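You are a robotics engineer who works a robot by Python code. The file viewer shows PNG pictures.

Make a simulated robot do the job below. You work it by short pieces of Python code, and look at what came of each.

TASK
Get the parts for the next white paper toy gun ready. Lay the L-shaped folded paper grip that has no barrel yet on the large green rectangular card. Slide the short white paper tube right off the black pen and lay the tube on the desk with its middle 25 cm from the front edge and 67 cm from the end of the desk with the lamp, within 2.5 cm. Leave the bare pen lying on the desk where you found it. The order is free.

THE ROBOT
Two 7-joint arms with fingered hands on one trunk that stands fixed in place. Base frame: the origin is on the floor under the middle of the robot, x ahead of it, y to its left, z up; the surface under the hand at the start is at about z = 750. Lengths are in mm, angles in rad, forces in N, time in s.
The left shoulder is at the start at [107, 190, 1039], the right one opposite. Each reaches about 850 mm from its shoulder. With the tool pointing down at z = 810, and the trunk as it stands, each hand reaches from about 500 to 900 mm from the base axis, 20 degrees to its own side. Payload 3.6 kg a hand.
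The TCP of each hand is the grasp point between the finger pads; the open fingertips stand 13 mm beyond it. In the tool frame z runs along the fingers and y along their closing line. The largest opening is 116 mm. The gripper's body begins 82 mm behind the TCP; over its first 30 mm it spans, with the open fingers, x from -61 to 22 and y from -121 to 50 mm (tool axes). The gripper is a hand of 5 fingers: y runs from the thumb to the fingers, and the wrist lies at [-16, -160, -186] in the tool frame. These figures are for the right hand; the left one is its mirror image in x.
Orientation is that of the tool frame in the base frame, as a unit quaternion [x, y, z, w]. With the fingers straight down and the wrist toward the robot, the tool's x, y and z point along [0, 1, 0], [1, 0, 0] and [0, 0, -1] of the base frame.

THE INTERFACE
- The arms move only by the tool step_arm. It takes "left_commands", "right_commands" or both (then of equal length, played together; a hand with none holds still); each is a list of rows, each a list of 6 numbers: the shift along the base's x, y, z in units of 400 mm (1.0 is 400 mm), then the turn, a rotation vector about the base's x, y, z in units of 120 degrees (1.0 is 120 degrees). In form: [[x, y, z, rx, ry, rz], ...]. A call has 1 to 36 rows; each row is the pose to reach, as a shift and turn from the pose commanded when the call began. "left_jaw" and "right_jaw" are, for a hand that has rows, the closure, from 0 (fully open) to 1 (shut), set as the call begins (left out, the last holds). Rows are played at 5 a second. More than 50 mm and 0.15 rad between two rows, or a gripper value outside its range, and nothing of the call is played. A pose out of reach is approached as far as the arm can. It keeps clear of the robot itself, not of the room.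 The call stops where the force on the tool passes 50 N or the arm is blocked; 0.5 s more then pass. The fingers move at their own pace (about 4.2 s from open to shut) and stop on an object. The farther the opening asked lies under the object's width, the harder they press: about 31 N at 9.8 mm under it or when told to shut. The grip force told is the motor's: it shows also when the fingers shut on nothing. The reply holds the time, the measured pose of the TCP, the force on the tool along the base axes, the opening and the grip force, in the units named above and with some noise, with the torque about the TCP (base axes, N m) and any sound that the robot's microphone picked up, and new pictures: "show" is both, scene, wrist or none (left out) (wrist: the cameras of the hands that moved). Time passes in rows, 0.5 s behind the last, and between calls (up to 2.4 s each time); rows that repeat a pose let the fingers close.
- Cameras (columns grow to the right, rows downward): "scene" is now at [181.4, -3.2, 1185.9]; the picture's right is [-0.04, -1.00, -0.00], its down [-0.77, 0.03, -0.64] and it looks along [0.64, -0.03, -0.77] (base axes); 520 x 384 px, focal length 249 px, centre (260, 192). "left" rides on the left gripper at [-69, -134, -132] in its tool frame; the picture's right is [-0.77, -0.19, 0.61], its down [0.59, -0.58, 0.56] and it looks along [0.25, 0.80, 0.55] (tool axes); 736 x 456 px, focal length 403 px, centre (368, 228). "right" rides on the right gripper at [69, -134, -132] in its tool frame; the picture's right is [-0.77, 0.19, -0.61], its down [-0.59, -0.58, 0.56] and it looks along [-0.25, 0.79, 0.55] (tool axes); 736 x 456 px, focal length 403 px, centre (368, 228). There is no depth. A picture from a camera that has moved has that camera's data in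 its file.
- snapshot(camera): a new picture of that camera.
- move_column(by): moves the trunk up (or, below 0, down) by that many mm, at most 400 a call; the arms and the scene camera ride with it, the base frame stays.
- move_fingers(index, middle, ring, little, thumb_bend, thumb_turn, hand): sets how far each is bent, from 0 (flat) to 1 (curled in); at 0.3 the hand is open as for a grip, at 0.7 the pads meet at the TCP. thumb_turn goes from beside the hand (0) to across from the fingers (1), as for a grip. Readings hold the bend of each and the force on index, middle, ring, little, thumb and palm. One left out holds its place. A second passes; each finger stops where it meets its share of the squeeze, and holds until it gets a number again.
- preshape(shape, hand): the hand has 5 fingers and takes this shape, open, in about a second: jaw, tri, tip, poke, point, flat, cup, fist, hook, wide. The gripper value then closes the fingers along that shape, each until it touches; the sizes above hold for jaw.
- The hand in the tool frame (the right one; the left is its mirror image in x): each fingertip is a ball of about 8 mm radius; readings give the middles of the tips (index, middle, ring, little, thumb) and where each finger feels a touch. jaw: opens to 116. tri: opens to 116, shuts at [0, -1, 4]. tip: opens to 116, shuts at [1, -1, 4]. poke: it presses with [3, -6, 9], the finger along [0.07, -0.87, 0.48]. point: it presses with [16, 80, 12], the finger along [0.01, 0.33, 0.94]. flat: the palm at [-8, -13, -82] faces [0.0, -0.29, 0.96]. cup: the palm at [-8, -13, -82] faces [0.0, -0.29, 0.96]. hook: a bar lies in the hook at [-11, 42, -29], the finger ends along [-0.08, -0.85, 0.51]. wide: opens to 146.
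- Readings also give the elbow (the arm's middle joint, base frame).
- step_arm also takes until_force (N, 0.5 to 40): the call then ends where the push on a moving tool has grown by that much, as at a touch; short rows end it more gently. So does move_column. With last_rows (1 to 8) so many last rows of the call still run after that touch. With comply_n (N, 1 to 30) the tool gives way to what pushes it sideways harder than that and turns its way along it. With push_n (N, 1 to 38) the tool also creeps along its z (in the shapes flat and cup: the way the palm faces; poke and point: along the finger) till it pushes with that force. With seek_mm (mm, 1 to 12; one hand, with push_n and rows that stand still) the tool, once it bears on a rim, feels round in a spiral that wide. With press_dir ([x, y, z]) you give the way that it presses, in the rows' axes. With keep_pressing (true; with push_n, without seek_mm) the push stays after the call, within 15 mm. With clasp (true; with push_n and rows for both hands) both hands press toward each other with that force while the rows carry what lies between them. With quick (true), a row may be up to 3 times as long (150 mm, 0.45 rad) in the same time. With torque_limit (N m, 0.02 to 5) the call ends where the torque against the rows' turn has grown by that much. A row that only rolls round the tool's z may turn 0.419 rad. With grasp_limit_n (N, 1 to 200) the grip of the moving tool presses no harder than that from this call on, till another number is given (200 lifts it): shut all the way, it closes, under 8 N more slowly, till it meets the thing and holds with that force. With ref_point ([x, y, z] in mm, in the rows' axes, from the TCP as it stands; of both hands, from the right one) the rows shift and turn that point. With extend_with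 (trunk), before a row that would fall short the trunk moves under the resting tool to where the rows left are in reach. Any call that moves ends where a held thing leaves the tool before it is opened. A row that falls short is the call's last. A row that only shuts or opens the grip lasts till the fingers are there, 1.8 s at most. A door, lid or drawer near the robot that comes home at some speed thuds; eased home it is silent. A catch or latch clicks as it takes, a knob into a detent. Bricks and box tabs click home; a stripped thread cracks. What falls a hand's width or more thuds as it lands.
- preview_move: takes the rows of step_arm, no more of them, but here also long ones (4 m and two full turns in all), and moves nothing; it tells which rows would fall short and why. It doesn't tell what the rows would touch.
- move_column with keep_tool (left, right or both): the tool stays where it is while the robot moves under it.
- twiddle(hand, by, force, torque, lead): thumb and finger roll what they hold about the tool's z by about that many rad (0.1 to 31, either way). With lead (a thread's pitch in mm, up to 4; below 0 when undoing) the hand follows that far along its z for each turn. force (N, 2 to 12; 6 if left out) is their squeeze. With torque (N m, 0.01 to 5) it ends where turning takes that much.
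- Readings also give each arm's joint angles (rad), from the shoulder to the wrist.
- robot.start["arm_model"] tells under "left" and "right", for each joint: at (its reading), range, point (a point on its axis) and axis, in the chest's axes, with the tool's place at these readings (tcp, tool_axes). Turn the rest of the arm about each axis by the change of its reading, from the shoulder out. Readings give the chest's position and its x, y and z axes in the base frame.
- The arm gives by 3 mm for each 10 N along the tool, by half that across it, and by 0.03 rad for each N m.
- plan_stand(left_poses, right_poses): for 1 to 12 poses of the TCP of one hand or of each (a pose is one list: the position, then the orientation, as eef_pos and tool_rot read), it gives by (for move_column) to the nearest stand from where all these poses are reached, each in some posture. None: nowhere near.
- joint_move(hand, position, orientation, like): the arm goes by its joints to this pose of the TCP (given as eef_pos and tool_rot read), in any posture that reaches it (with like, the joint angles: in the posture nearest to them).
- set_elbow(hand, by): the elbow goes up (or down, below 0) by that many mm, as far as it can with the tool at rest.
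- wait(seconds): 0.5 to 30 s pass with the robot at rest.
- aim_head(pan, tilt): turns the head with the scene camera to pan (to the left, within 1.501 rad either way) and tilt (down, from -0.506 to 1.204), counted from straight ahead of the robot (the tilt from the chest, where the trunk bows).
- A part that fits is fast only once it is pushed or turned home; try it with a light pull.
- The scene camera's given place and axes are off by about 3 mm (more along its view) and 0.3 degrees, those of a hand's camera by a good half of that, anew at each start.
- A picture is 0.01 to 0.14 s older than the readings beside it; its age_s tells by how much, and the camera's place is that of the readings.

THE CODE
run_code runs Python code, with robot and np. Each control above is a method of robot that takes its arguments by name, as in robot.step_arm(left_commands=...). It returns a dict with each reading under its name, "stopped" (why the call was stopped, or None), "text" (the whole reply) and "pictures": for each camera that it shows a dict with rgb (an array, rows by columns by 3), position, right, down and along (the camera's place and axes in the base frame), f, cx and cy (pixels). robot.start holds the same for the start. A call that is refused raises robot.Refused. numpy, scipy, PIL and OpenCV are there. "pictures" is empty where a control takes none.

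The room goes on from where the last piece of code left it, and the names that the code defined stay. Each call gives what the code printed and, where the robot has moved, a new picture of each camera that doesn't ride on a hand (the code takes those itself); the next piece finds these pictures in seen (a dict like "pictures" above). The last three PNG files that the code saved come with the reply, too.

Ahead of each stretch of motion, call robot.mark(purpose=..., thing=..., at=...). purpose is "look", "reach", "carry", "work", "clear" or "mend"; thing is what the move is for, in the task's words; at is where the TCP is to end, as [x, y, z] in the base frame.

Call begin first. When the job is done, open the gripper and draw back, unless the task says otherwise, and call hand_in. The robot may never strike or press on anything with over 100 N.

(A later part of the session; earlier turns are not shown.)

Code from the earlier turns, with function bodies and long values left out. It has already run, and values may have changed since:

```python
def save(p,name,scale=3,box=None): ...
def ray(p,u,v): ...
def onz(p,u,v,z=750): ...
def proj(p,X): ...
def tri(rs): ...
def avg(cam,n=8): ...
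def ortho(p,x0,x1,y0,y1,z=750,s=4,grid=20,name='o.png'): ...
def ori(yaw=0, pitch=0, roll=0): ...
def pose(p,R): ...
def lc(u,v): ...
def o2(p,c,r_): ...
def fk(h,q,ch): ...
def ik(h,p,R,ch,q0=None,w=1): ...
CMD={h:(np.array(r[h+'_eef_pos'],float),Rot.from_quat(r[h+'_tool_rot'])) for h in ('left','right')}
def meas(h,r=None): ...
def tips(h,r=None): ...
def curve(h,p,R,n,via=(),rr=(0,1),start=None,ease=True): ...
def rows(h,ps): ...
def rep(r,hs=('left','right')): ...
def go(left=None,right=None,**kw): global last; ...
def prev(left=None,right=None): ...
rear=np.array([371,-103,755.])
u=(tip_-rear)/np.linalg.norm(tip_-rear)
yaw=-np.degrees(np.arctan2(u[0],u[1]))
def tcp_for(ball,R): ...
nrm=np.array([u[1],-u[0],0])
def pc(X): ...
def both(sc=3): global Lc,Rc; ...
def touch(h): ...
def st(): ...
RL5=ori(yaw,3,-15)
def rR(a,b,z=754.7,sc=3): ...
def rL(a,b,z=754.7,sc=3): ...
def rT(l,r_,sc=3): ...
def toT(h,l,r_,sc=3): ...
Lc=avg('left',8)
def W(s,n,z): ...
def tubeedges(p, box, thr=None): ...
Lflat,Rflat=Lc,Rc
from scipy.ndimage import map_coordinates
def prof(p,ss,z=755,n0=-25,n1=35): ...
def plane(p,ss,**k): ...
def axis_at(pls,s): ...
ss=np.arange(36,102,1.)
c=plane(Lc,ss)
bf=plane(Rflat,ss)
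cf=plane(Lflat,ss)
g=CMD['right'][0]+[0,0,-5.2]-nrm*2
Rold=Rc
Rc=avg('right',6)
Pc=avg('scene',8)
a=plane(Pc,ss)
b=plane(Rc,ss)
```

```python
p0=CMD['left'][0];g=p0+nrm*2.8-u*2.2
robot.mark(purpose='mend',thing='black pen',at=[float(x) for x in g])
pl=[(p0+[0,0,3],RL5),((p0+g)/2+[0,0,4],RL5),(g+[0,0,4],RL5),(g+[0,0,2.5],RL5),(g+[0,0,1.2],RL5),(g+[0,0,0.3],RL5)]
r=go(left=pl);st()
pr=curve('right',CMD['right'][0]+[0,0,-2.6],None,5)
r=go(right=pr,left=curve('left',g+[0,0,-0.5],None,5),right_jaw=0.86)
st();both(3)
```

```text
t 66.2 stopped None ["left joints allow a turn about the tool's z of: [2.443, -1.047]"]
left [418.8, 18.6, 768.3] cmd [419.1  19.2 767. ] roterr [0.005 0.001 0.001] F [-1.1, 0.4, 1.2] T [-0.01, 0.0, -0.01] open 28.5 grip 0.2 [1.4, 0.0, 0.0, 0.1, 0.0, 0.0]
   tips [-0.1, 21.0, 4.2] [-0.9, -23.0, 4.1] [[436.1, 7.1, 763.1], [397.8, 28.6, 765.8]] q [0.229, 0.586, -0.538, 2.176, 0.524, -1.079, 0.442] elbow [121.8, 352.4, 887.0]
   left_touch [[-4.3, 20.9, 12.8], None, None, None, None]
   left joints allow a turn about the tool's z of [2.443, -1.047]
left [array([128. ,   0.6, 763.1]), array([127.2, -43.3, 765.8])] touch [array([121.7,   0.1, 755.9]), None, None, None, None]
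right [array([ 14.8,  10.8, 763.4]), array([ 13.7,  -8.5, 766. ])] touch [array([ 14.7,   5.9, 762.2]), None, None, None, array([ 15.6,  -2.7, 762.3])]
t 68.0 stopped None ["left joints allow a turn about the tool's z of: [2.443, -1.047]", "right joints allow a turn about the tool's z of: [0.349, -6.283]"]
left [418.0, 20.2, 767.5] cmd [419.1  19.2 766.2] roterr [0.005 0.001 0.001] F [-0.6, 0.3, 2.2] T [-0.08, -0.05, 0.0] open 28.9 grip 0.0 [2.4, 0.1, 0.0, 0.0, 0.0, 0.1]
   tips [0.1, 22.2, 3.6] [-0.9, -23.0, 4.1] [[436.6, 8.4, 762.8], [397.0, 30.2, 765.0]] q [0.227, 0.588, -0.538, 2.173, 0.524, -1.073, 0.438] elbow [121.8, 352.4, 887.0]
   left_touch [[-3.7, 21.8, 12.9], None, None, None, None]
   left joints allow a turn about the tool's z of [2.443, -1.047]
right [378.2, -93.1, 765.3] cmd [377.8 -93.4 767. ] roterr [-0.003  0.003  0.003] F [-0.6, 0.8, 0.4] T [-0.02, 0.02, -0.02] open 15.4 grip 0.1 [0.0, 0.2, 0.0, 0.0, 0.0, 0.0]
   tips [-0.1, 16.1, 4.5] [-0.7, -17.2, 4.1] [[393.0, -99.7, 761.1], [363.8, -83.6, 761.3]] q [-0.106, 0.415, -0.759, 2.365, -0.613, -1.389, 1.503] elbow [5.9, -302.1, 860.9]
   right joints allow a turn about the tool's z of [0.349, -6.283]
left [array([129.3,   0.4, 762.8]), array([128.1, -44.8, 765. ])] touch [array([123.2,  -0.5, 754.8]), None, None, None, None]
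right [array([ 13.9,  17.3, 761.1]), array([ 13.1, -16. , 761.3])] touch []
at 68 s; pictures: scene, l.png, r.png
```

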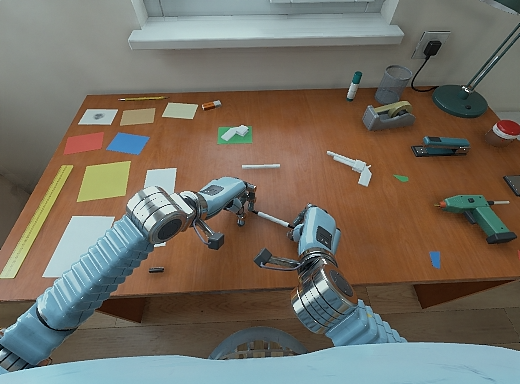

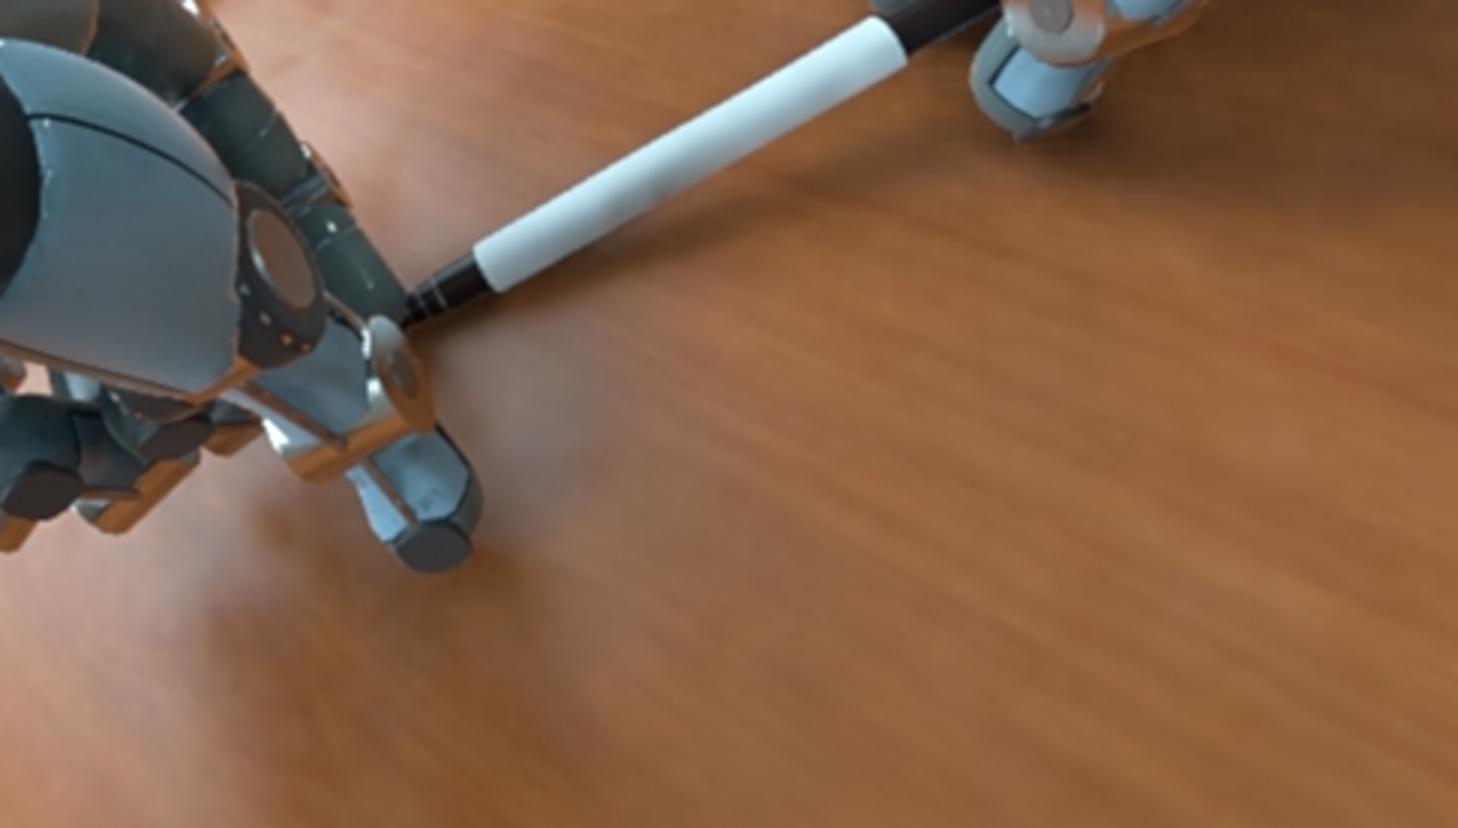

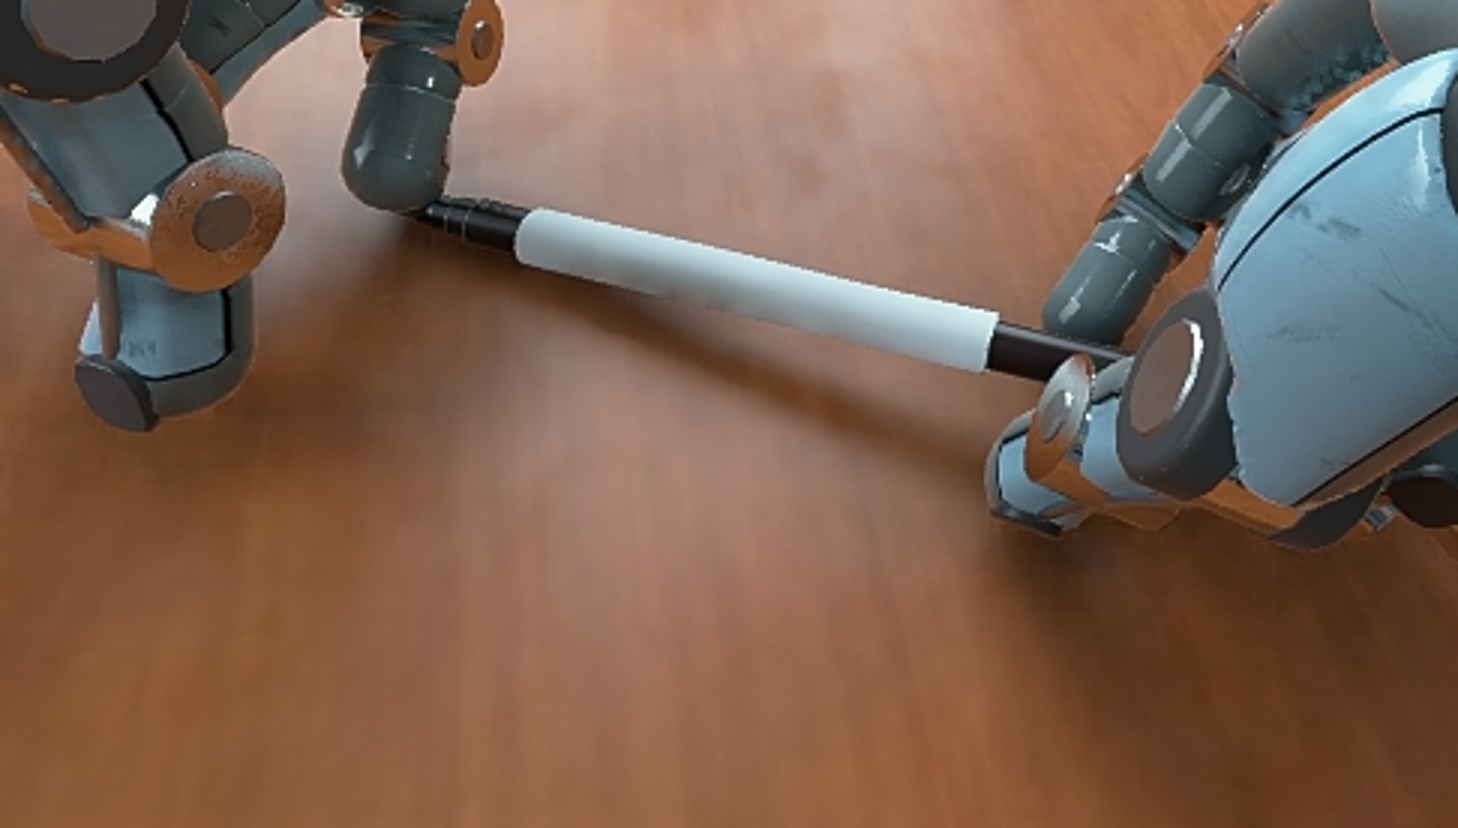

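```python
print([rR(993,343,z) for z in (762,764,766,768)],rR(526,236,755.5))
pr=curve('right',CMD['right'][0]+[0,0,2]+nrm*0.7,None,2)
robot.mark(purpose='reach',thing='black pen',at=[float(x) for x in pr[-1][0]])
r=go(right=pr,right_jaw=1,grasp_limit_n=3)
fr=[]
for i in range(12):
    s_=robot.snapshot(camera='right');fr.append(s_['pictures']['right']['rgb'][250:370,260:420])
im=np.vstack([np.hstack(fr[i*4:i*4+4]) for i in range(3)]);save(im,'f.png',2.5)
last=robot.wait(seconds=0.5);rep(last);st();both(3)
```

```text
[array([ 29.4,   7.4, 762. ]), array([ 29.3,   5.6, 764. ]), array([ 29.2,   3.7, 766. ]), array([ 29.1,   1.9, 768. ])] [110.3   3.2 755.5]
t 68.9 stopped None ["right joints allow a turn about the tool's z of: [0.349, -6.283]"]
right [378.4, -93.1, 767.3] cmd [378.4 -93.8 769. ] roterr [-0.003  0.003  0.003] F [0.0, -0.1, 0.0] T [-0.01, -0.02, -0.01] open 1.3 grip 0.1 [0.3, 0.1, 0.1, 0.0, 0.1, 0.0]
   tips [1.2, 9.1, 4.9] [1.1, -12.9, 4.0] [[387.8, -95.0, 763.3], [368.6, -84.4, 764.1]] q [-0.106, 0.415, -0.757, 2.368, -0.613, -1.391, 1.499] elbow [5.9, -302.1, 860.9]
   right_touch [[3.9, 3.6, 3.0], None, None, None, None]
   right joints allow a turn about the tool's z of [0.349, -6.283]
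t 69.4 stopped None []
left [418.1, 20.4, 767.8] cmd [419.1  19.2 766.2] roterr [0.005 0.001 0.001] F [-0.7, 0.8, 3.5] T [-0.05, -0.05, 0.01] open 28.8 grip 0.0 [2.8, 0.0, 0.0, 0.0, 0.0, 0.1]
   tips [-0.3, 22.6, 5.4] [-0.9, -23.0, 4.1] [[436.5, 7.7, 761.4], [397.1, 30.4, 765.3]] q [0.227, 0.588, -0.538, 2.173, 0.524, -1.073, 0.438] elbow [121.8, 352.4, 887.0]
   left_mean force [0.0, 0.88, 3.03]
   left_touch [[-4.3, 22.0, 12.8], None, None, None, None]
right [378.3, -93.2, 767.3] cmd [378.4 -93.8 769. ] roterr [-0.003  0.003  0.003] F [0.1, -0.1, 0.6] T [-0.01, 0.02, -0.01] open 0.9 grip 2.8 [1.6, 1.9, 0.1, 0.0, 2.0, 0.0]
   tips [2.3, 7.3, 4.7] [2.5, -10.9, 3.9] [[386.6, -93.4, 763.9], [370.8, -84.4, 764.7]] q [-0.106, 0.415, -0.757, 2.368, -0.613, -1.393, 1.499] elbow [5.9, -302.1, 860.9]
   right_mean force [-0.31, -0.3, 0.12]
   right_touch [[3.7, 1.4, 2.3], [-7.2, 2.8, -18.2], None, None, [2.6, -5.3, 0.1]]
left [array([128.7,   0.7, 761.4]), array([128.4, -44.8, 765.3])] touch [array([122.9,  -0.3, 755.3]), None, None, None, None]
right [array([ 16.2,   8.6, 763.9]), array([ 16. ,  -9.6, 764.7])] touch [array([ 16.5,   2.7, 766.7]), array([ -1.8,   4.2, 781.1]), None, None, array([ 14.5,  -4. , 768.3])]
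at 69 s; pictures: scene, f.png, l.png, r.png
```

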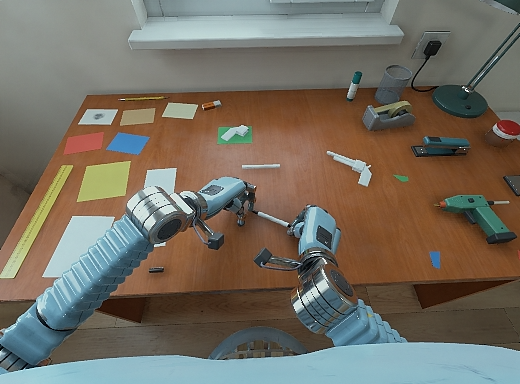

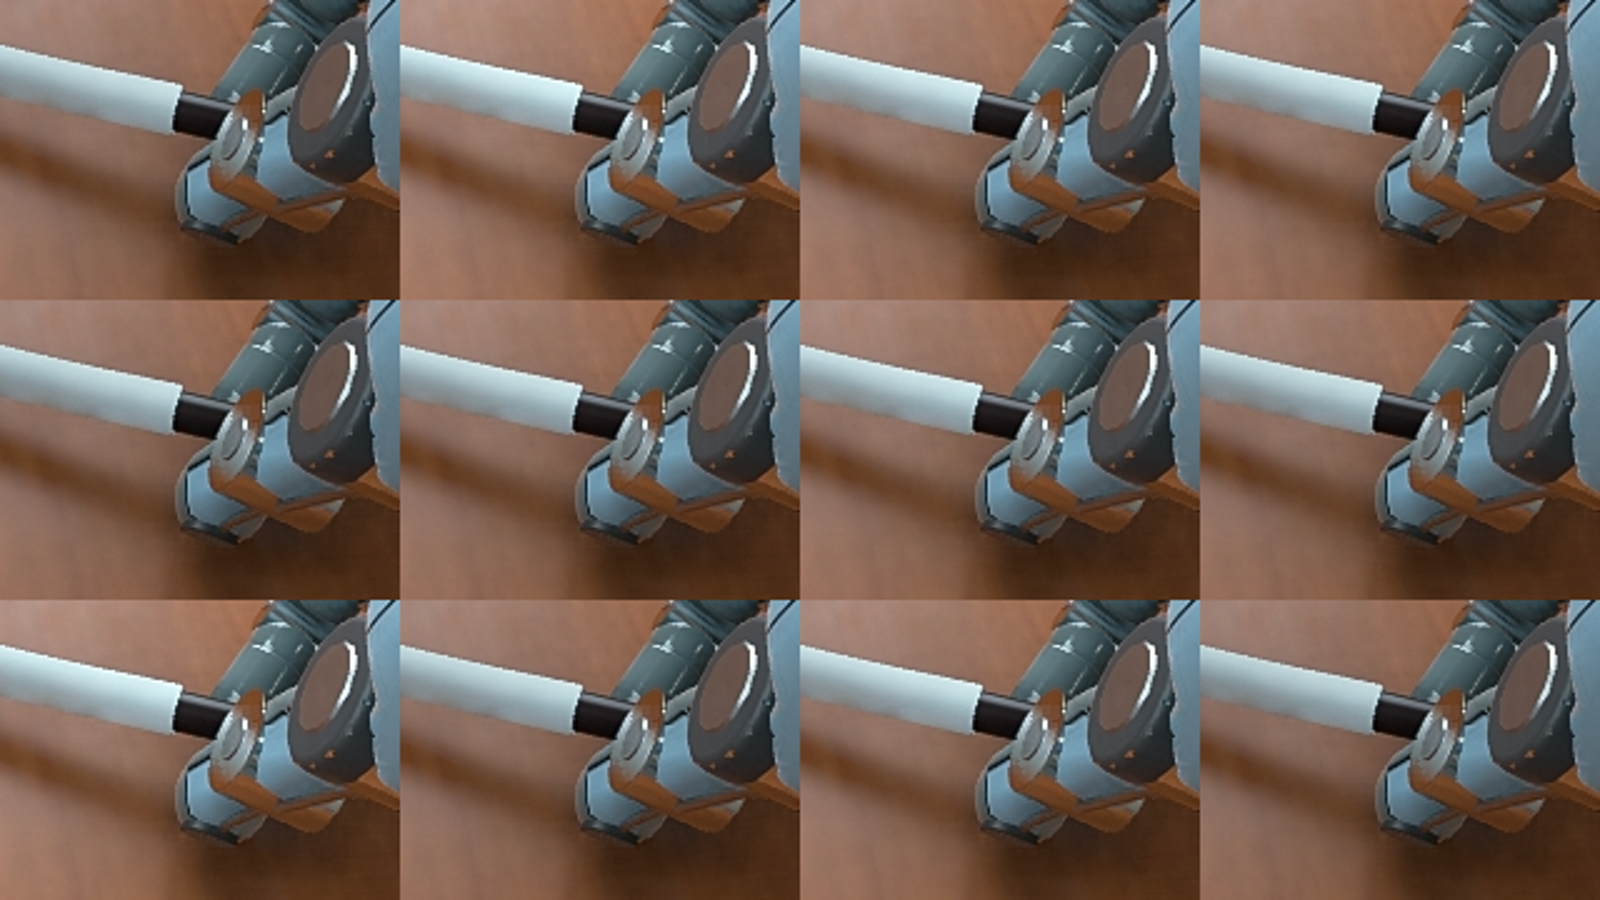

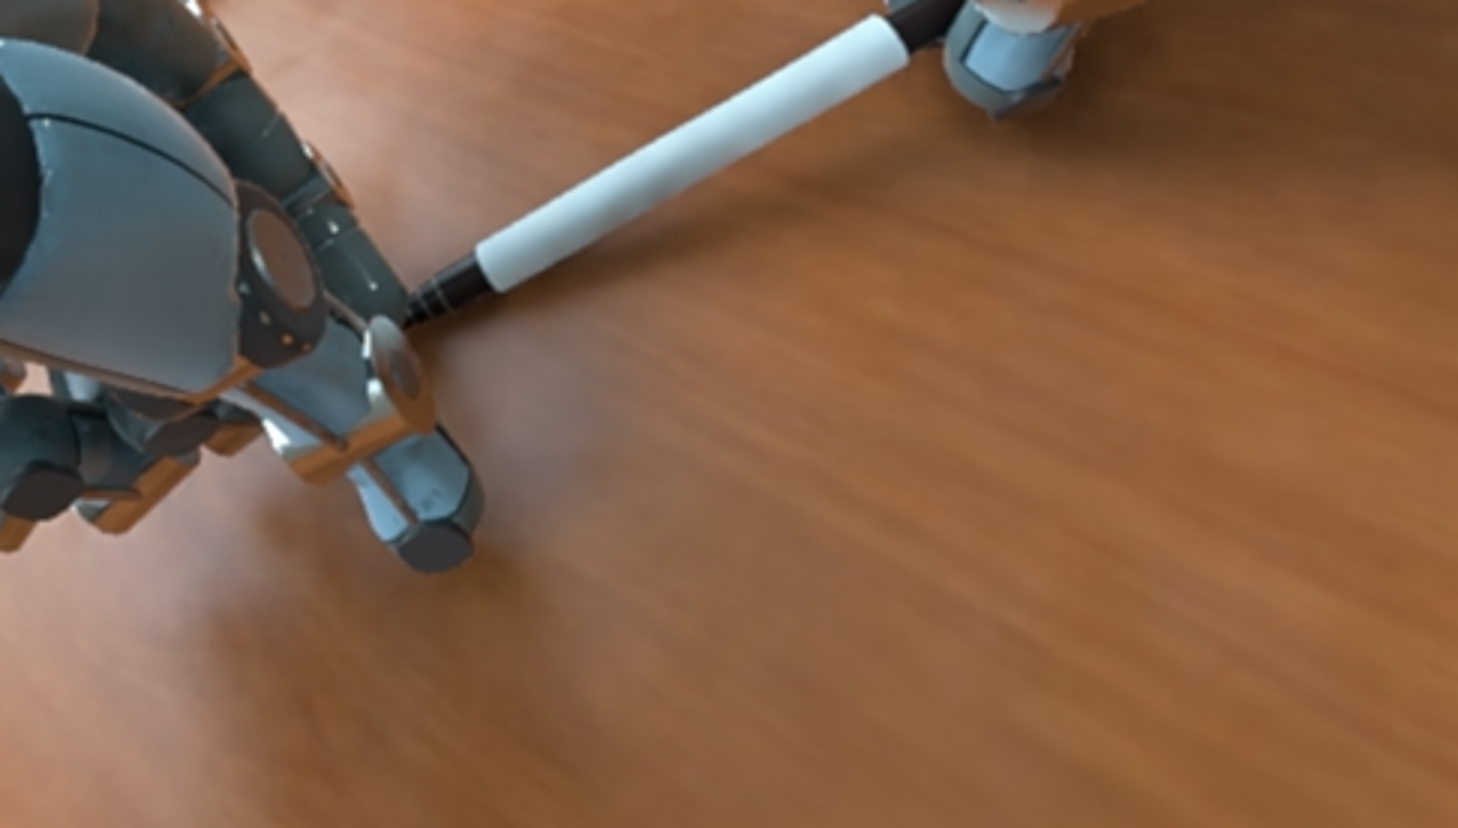

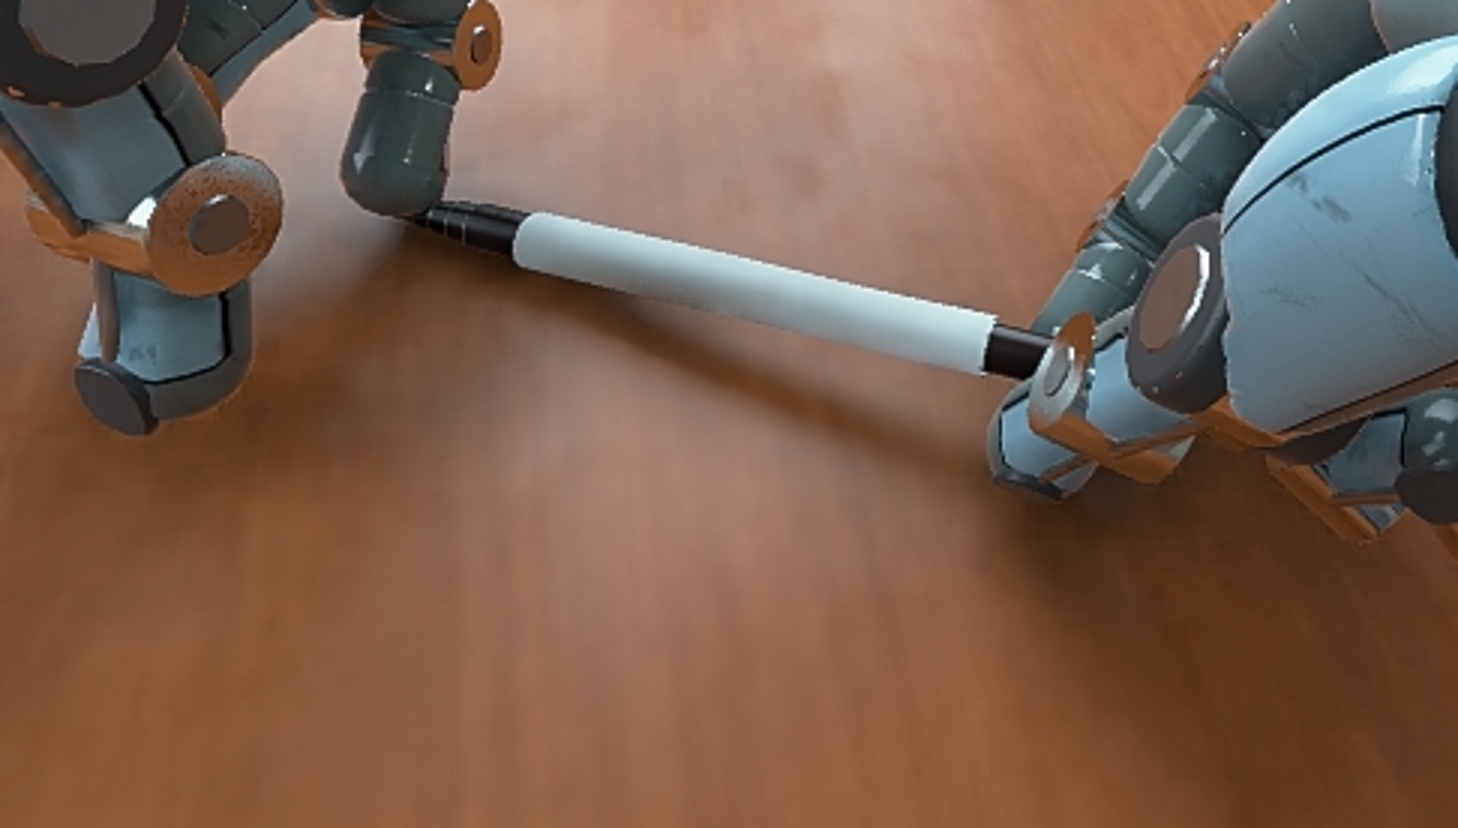

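```python
print(last['right_fingertips'],last['right_bend'])
p0=CMD['left'][0]
robot.mark(purpose='reach',thing='short white paper tube',at=[float(x) for x in W(70,0,775)])
r=go(left=curve('left',p0+[0,0,24],None,7))
print(last['right_fingertips'],last['right_bend'])
st();both(3)
```

```text
[[2.3, 7.3, 4.7], [-8.6, -18.5, -42.6], [-24.7, -26.9, -54.3], [-37.0, -29.3, -62.5], [2.5, -10.9, 3.9]] [0.7, 0.92, 0.96, 0.98, 0.69, 1.0]
t 71.0 stopped None ["left joints allow a turn about the tool's z of: [3.142, -1.047]"]
left [418.5, 19.2, 790.7] cmd [419.1  19.2 790.2] roterr [0.008 0.004 0.   ] F [0.1, -1.6, -0.1] T [0.01, -0.03, -0.03] open 29.0 grip 0.1 [0.0, 0.0, 0.1, 0.0, 0.0, 0.1]
   tips [-0.3, 22.6, 5.4] [-0.9, -23.0, 4.1] [[436.9, 6.5, 784.2], [397.5, 29.2, 788.4]] q [0.257, 0.597, -0.515, 2.227, 0.546, -1.145, 0.469] elbow [132.1, 351.3, 889.0]
   left joints allow a turn about the tool's z of [3.142, -1.047]
[[2.3, 7.3, 4.7], [-8.1, -17.8, -43.4], [-26.4, -26.8, -58.6], [-36.6, -28.3, -65.8], [2.5, -10.9, 3.9]] [0.7, 0.93, 0.98, 0.99, 0.69, 1.0]
left [array([127.8,   1.6, 784.2]), array([127.5, -43.9, 788.4])] touch []
right [array([ 16.3,   8.5, 763.5]), array([ 16.1,  -9.7, 764.3])] touch [array([ 16.3,   3.5, 767.5]), None, None, None, array([ 14.9,  -2.7, 768.9])]
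at 71 s; pictures: scene, l.png, r.png
```

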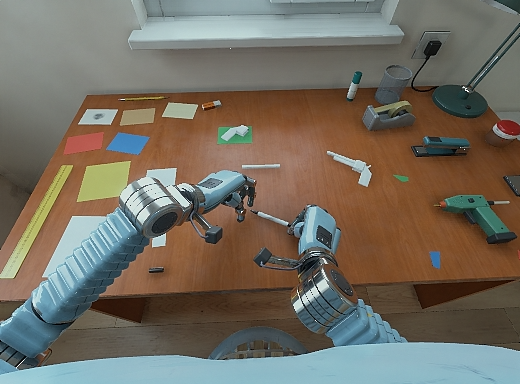

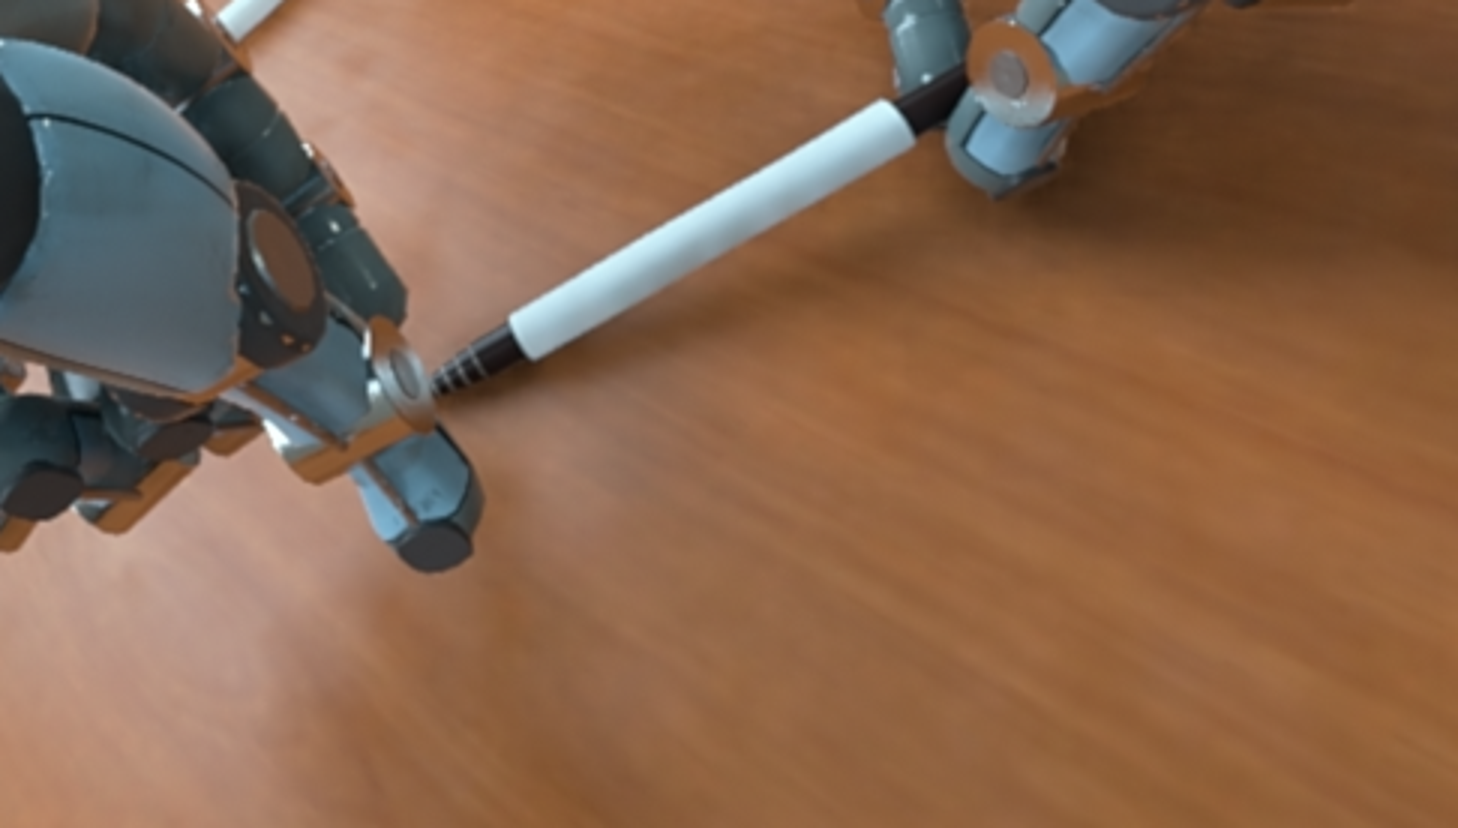

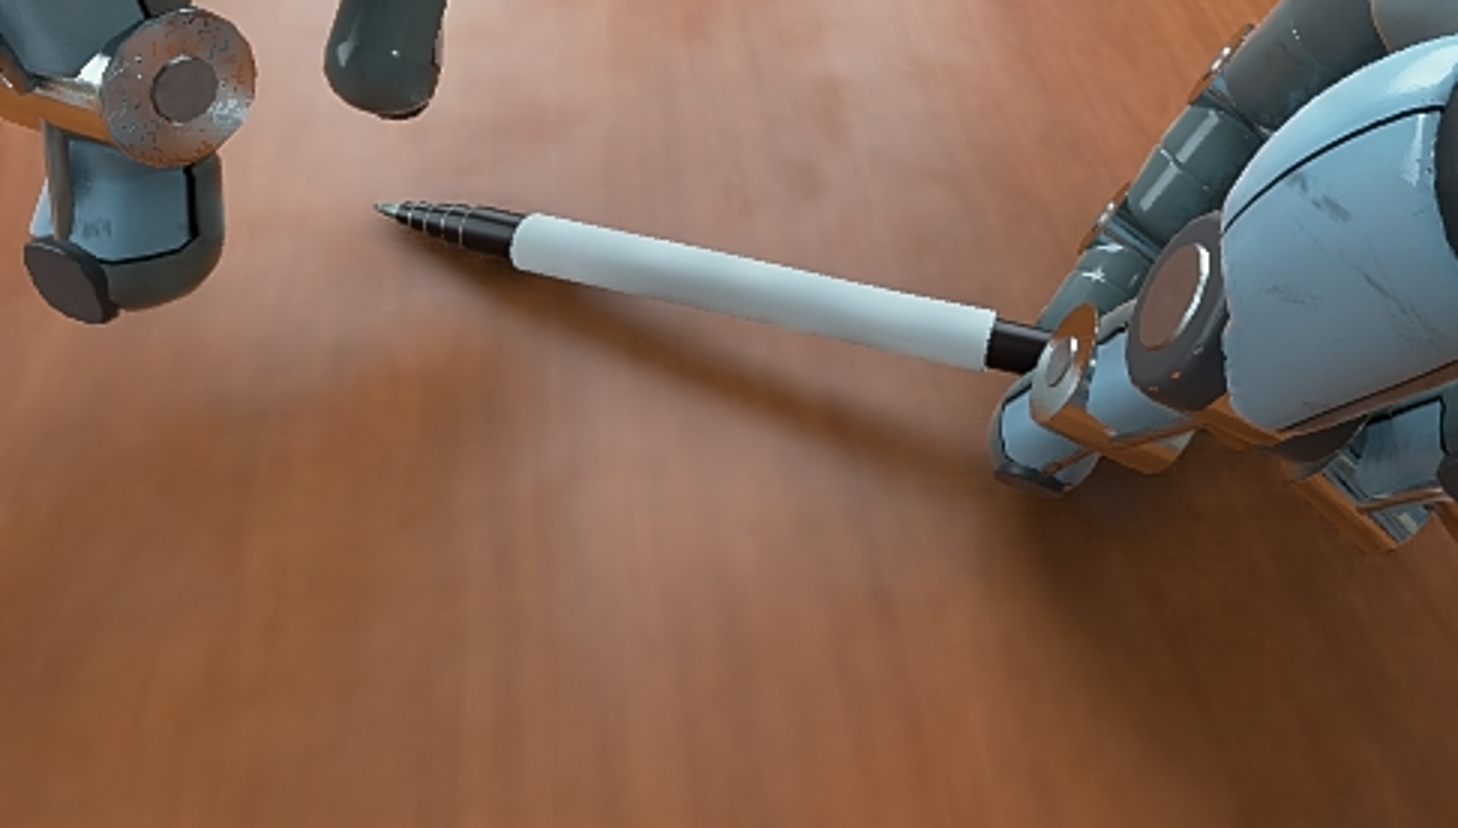

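```python
print(last['right_finger forces'],last['right_finger_force'])
RL7=ori(yaw,0,-25)
g=tcp_for(W(71,1,770),RL7);p0=CMD['left'][0]
pl=curve('left',g,RL7,11,via=[p0+nrm*22-u*25,g+[0,0,14]],rr=(0,0.7))
RR4=ori(yaw,0,27)
pr=curve('right',CMD['right'][0]+[0,0,9],RR4,7);pr=pr+[pr[-1]]*4
print([round(np.linalg.norm(a+Ra.apply([-72,-140,-138])-b-Rb.apply([72,-140,-138]))) for (a,Ra),(b,Rb) in zip(pl,pr)])
t=prev(left=pl,right=pr)
if 'every row' in t:
    r=go(left=pl,right=pr,left_jaw=0.8)
    st();both(3)
```

```text
[2.2, 0.0, 0.0, 0.0, 2.4, 0.0] 3.0
[79, 77, 74, 70, 66, 63, 60, 55, 53, 53, 53]
every row is in reach
left fingertips at the last pose, as now bent (base frame): [[426.0, -53.0, 770.0], [404.0, -7.0, 808.0], [408.0, 11.0, 810.0], [414.0, 24.0, 814.0], [387.0, -31.0, 771.0]]
right fingertips at the last pose, as now bent (base frame): [[386.0, -94.0, 773.0], [349.0, -109.0, 811.0], [330.0, -123.0, 817.0], [322.0, -134.0, 819.0], [370.0, -85.0, 774.0]]
t 73.6 stopped None ["left joints allow a turn about the tool's z of: [2.269, -0.873]", "right joints allow a turn about the tool's z of: [0.349, -6.283]"]
left [408.2, -40.8, 773.6] cmd [408.6 -40.8 773.6] roterr [0.008 0.001 0.001] F [0.0, 0.0, 0.2] T [0.01, -0.02, 0.0] open 23.9 grip 0.1 [0.0, 0.0, 0.1, 0.1, 0.0, 0.0]
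   tips [-0.8, 19.0, 5.2] [-0.3, -20.8, 4.0] [[423.1, -52.9, 769.1], [389.2, -32.0, 770.2]] q [0.213, 0.469, -0.574, 2.128, 0.532, -0.99, 0.475] elbow [116.0, 315.3, 866.7]
   left joints allow a turn about the tool's z of [2.269, -0.873]
right [378.2, -93.5, 776.2] cmd [378.4 -93.8 778. ] roterr [-0.003 -0.002  0.006] F [-0.3, -0.3, -0.5] T [-0.01, -0.02, -0.03] open 1.3 grip 3.0 [2.3, 0.0, 0.1, 0.0, 2.4, 0.0]
   tips [2.3, 7.3, 4.7] [2.5, -10.9, 3.9] [[386.6, -93.5, 773.1], [370.8, -84.6, 773.8]] q [-0.129, 0.431, -0.742, 2.398, -0.604, -1.349, 1.529] elbow [0.8, -305.4, 867.1]
   right_touch [[3.8, 2.9, 1.4], None, None, None, [3.2, -3.4, -1.0]]
   right joints allow a turn about the tool's z of [0.349, -6.283]
left [array([ 69.6,  19.7, 769.1]), array([ 70.5, -20.1, 770.2])] touch []
right [array([ 16.1,   8.7, 773.1]), array([ 15.8,  -9.5, 773.8])] touch [array([ 15.9,   4.3, 776.7]), None, None, None, array([ 14.2,  -2. , 778.5])]
at 74 s; pictures: scene, l.png, r.png
```

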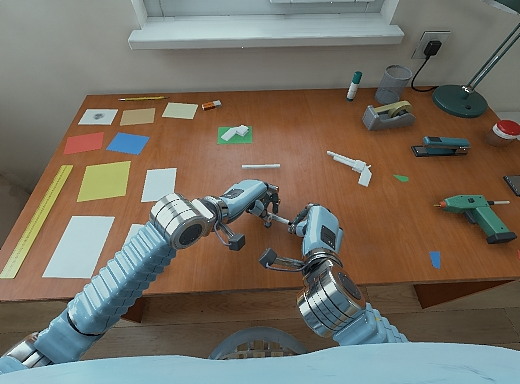

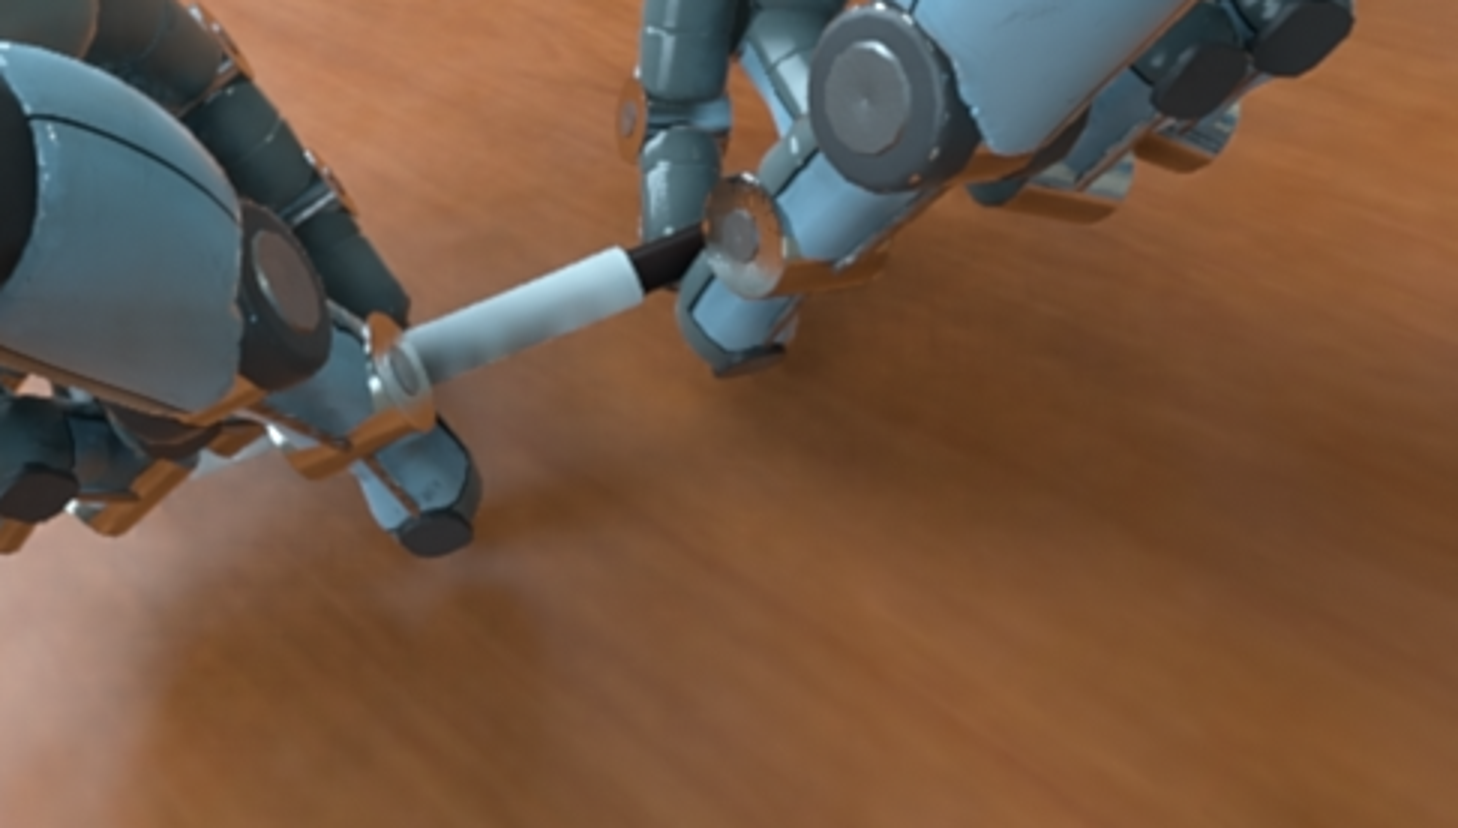

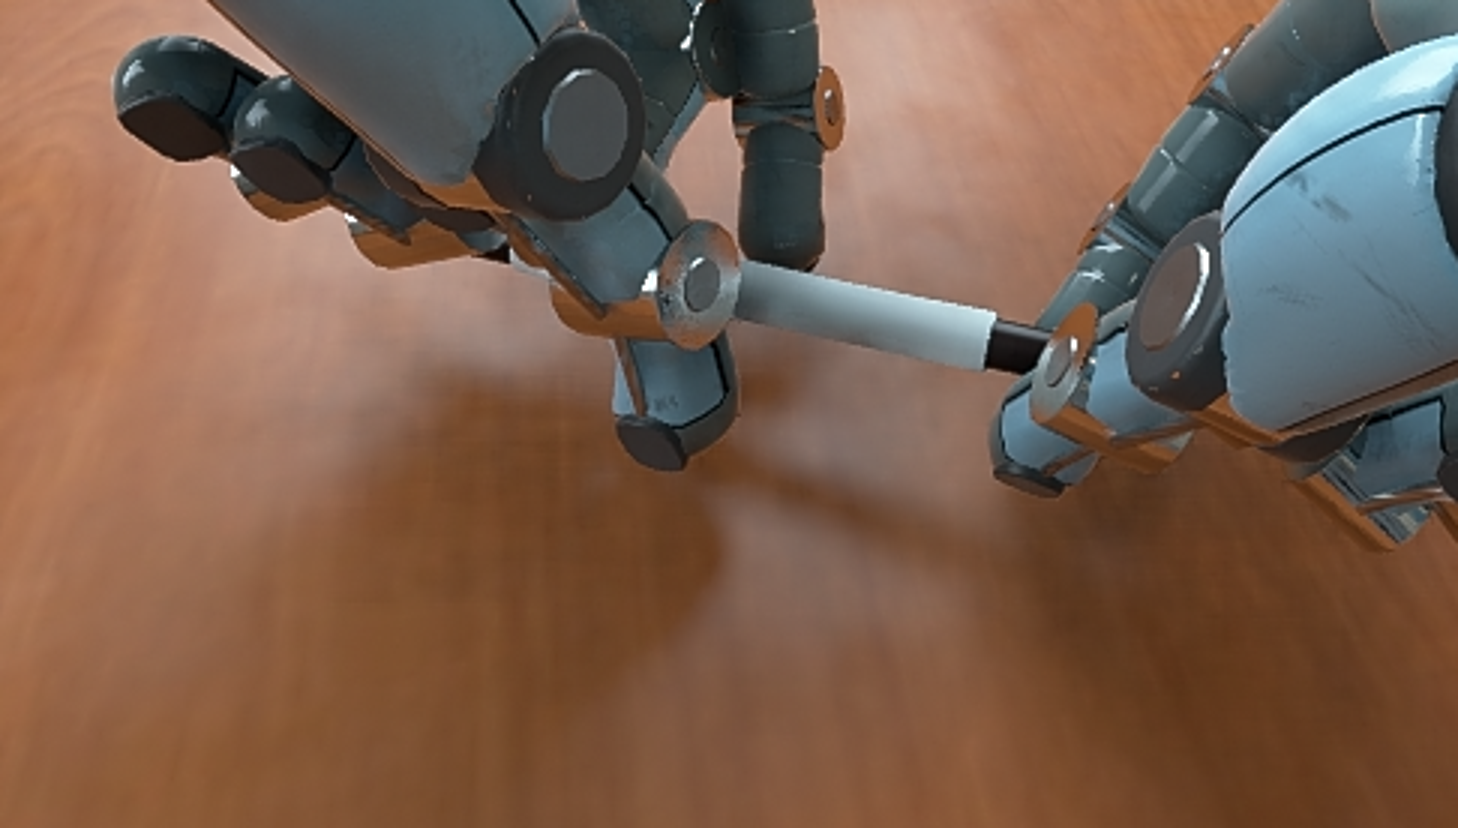

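```python
print(rR(990,340,778),rR(760,296,773.8),rL(631,275,778),rL(440,350,774.3))
Pc=avg('scene',6);print(prof(Pc,[35,45,55],z=776))
pl=curve('left',CMD['left'][0]+[0,0,-1.0]+nrm*1.0,None,2)
r=go(left=pl+[pl[-1]]*4,left_jaw=1,grasp_limit_n=4)
st();both(3)
```

```text
[ 29.6   3.6 778. ] [ 68.8   2.5 773.8] [ 27.6   2.6 778. ] [ 60.8   3.  774.3]
[[35.    4.6  12.6 ]
 [45.    4.05 13.1 ]
 [55.    2.95 13.3 ]]
t 77.1 stopped None ["left joints allow a turn about the tool's z of: [2.269, -0.873]"]
left [409.7, -40.4, 773.8] cmd [409.4 -41.3 772.6] roterr [0.008 0.001 0.001] F [0.0, 0.3, -0.3] T [-0.02, 0.0, 0.03] open 0.5 grip 3.9 [0.9, 0.0, 0.2, 0.1, 1.0, 0.0]
   tips [-2.4, 1.5, 4.1] [-1.1, -14.1, 2.5] [[409.0, -44.5, 771.1], [396.5, -35.1, 772.1]] q [0.213, 0.469, -0.574, 2.124, 0.532, -0.986, 0.473] elbow [116.0, 315.3, 866.7]
   left_mean force [0.07, -0.17, -0.1]
   left_touch [[-3.1, -3.6, -0.6], None, None, None, [-2.4, -8.2, -1.7]]
   left joints allow a turn about the tool's z of [2.269, -0.873]
left [array([ 69.7,   3.3, 771.1]), array([ 71.5, -12.3, 772.1])] touch [array([ 71. ,  -1.8, 775.7]), None, None, None, array([ 72.1,  -6.4, 776.4])]
right [array([ 16. ,   8.8, 773.2]), array([ 15. ,  -8.3, 773.8])] touch [array([ 14.7,   3. , 777. ]), None, None, None, array([ 14.5,  -2.1, 778.9])]
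at 77 s; pictures: scene, l.png, r.png
```

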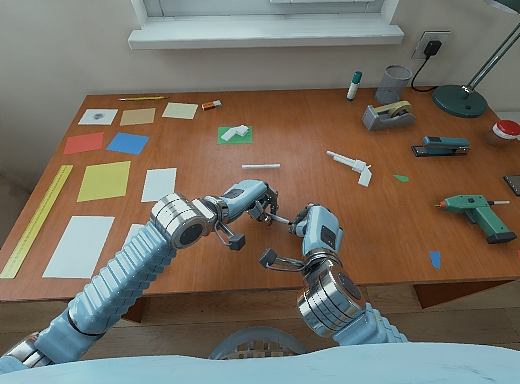

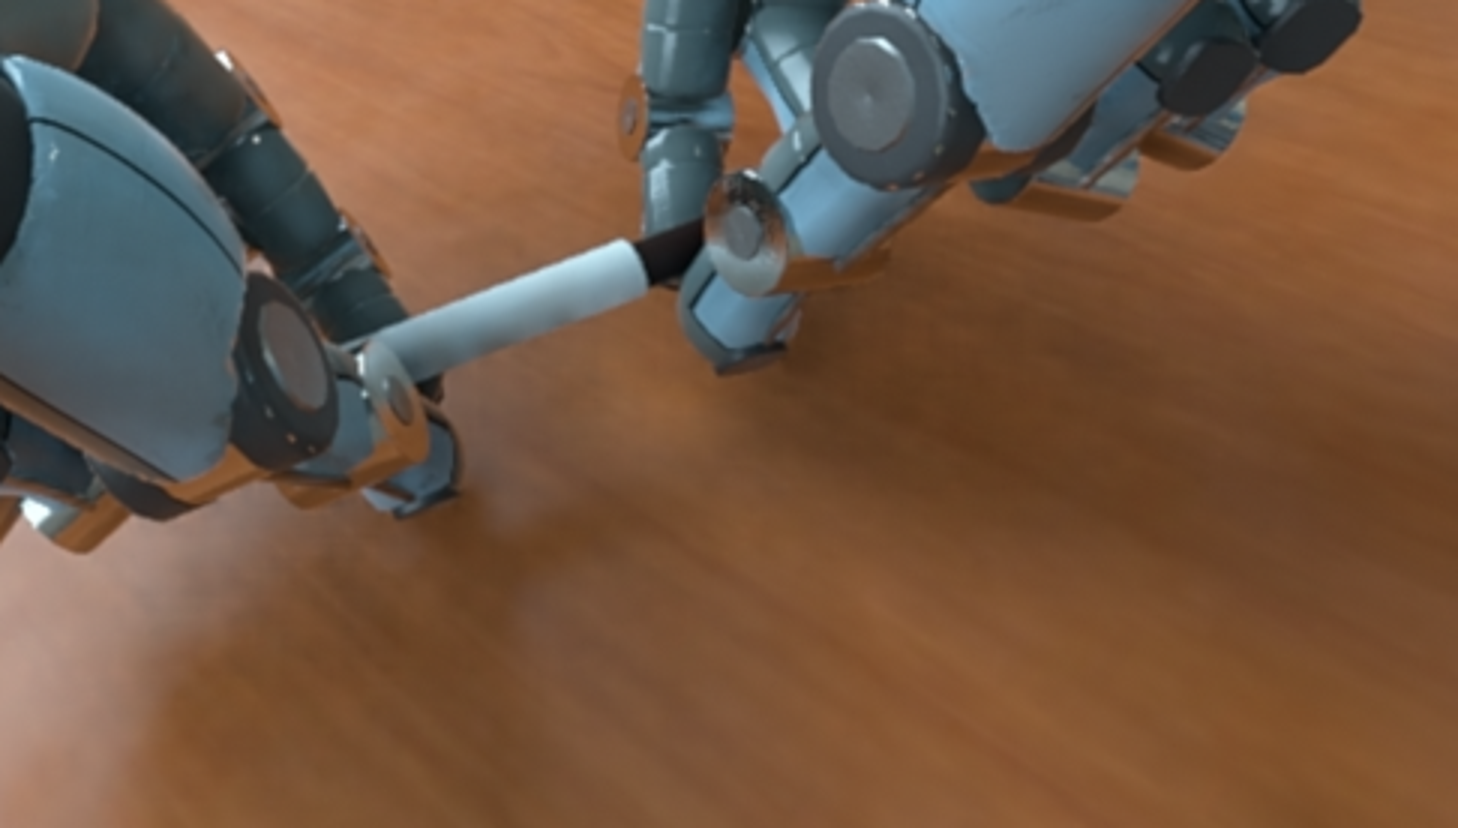

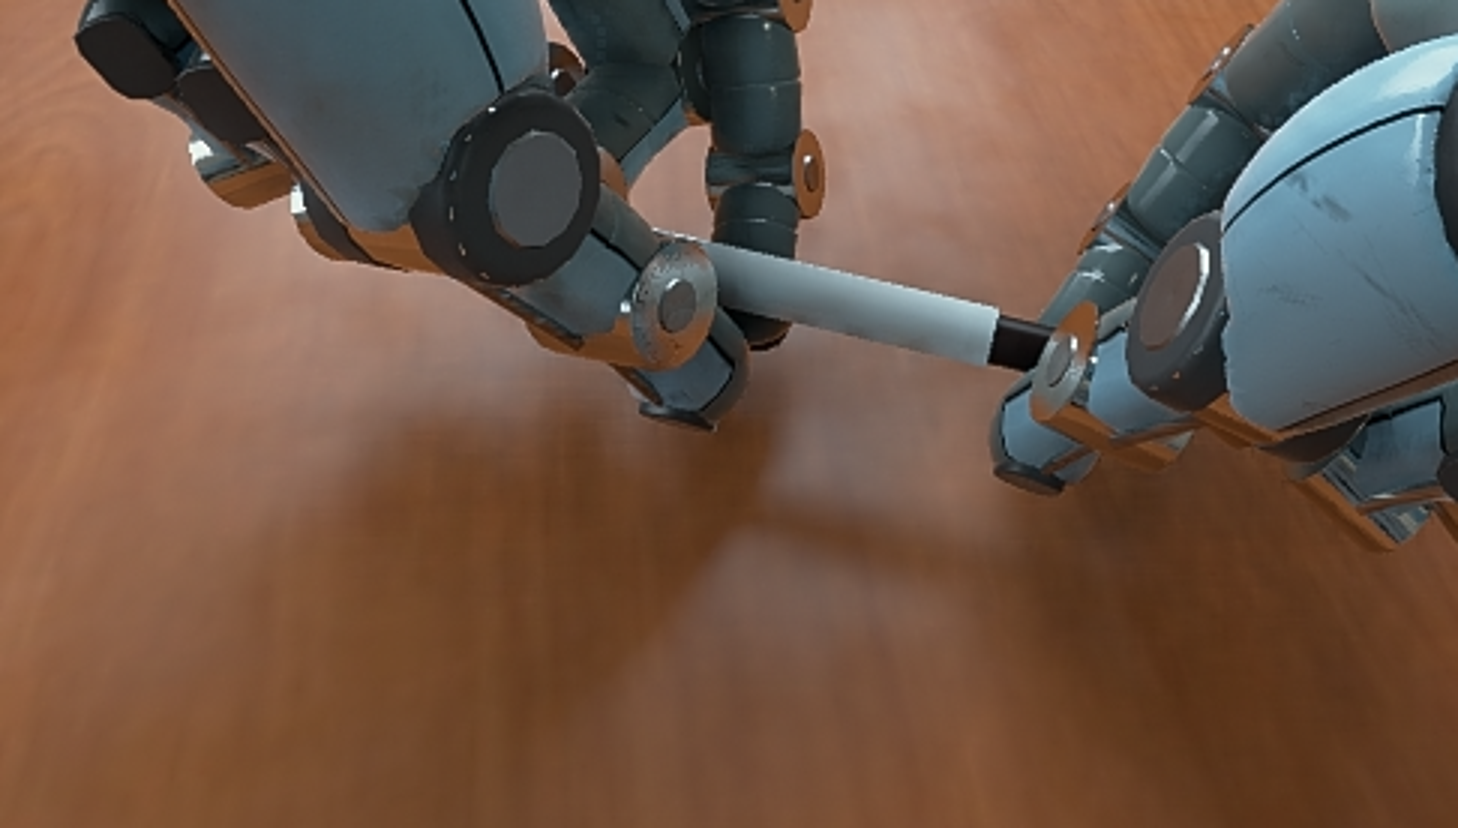

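```python
pL0=CMD['left'][0].copy()
robot.mark(purpose='work',thing='short white paper tube',at=[float(x) for x in pL0+u*125+nrm*4])
r=go(left=curve('left',pL0+u*18+nrm*3,None,6),grasp_limit_n=6,until_force=8)
print(last['right_finger forces'],last['right_wrist_force'])
st();both(3)
```

```text
t 78.5 stopped None ["left joints allow a turn about the tool's z of: [2.094, -1.047]"]
left [420.6, -27.2, 773.6] cmd [421.1 -27.2 772.6] roterr [0.008 0.001 0.001] F [-0.5, 0.5, 0.0] T [0.01, 0.04, 0.0] open 0.4 grip 6.1 [0.1, 0.0, 0.0, 0.1, 0.1, 0.0]
   tips [-3.6, 0.5, 4.1] [-1.8, -13.5, 3.4] [[418.5, -31.7, 771.4], [407.4, -23.0, 771.3]] q [0.232, 0.506, -0.548, 2.1, 0.595, -0.965, 0.45] elbow [123.0, 325.2, 876.5]
   left joints allow a turn about the tool's z of [2.094, -1.047]
[1.7, 0.0, 0.1, 0.0, 1.5, 0.0] [0.0, -0.1, -0.3]
left [array([ 85.5,   5. , 771.4]), array([ 87.4,  -9. , 771.3])] touch []
right [array([ 15.1,   8.9, 773.9]), array([ 15.1,  -8.4, 773.7])] touch [array([ 14.9,   3.9, 778.1]), None, None, None, array([ 13.1,  -3.2, 779.1])]
at 79 s; pictures: scene, l.png, r.png
```

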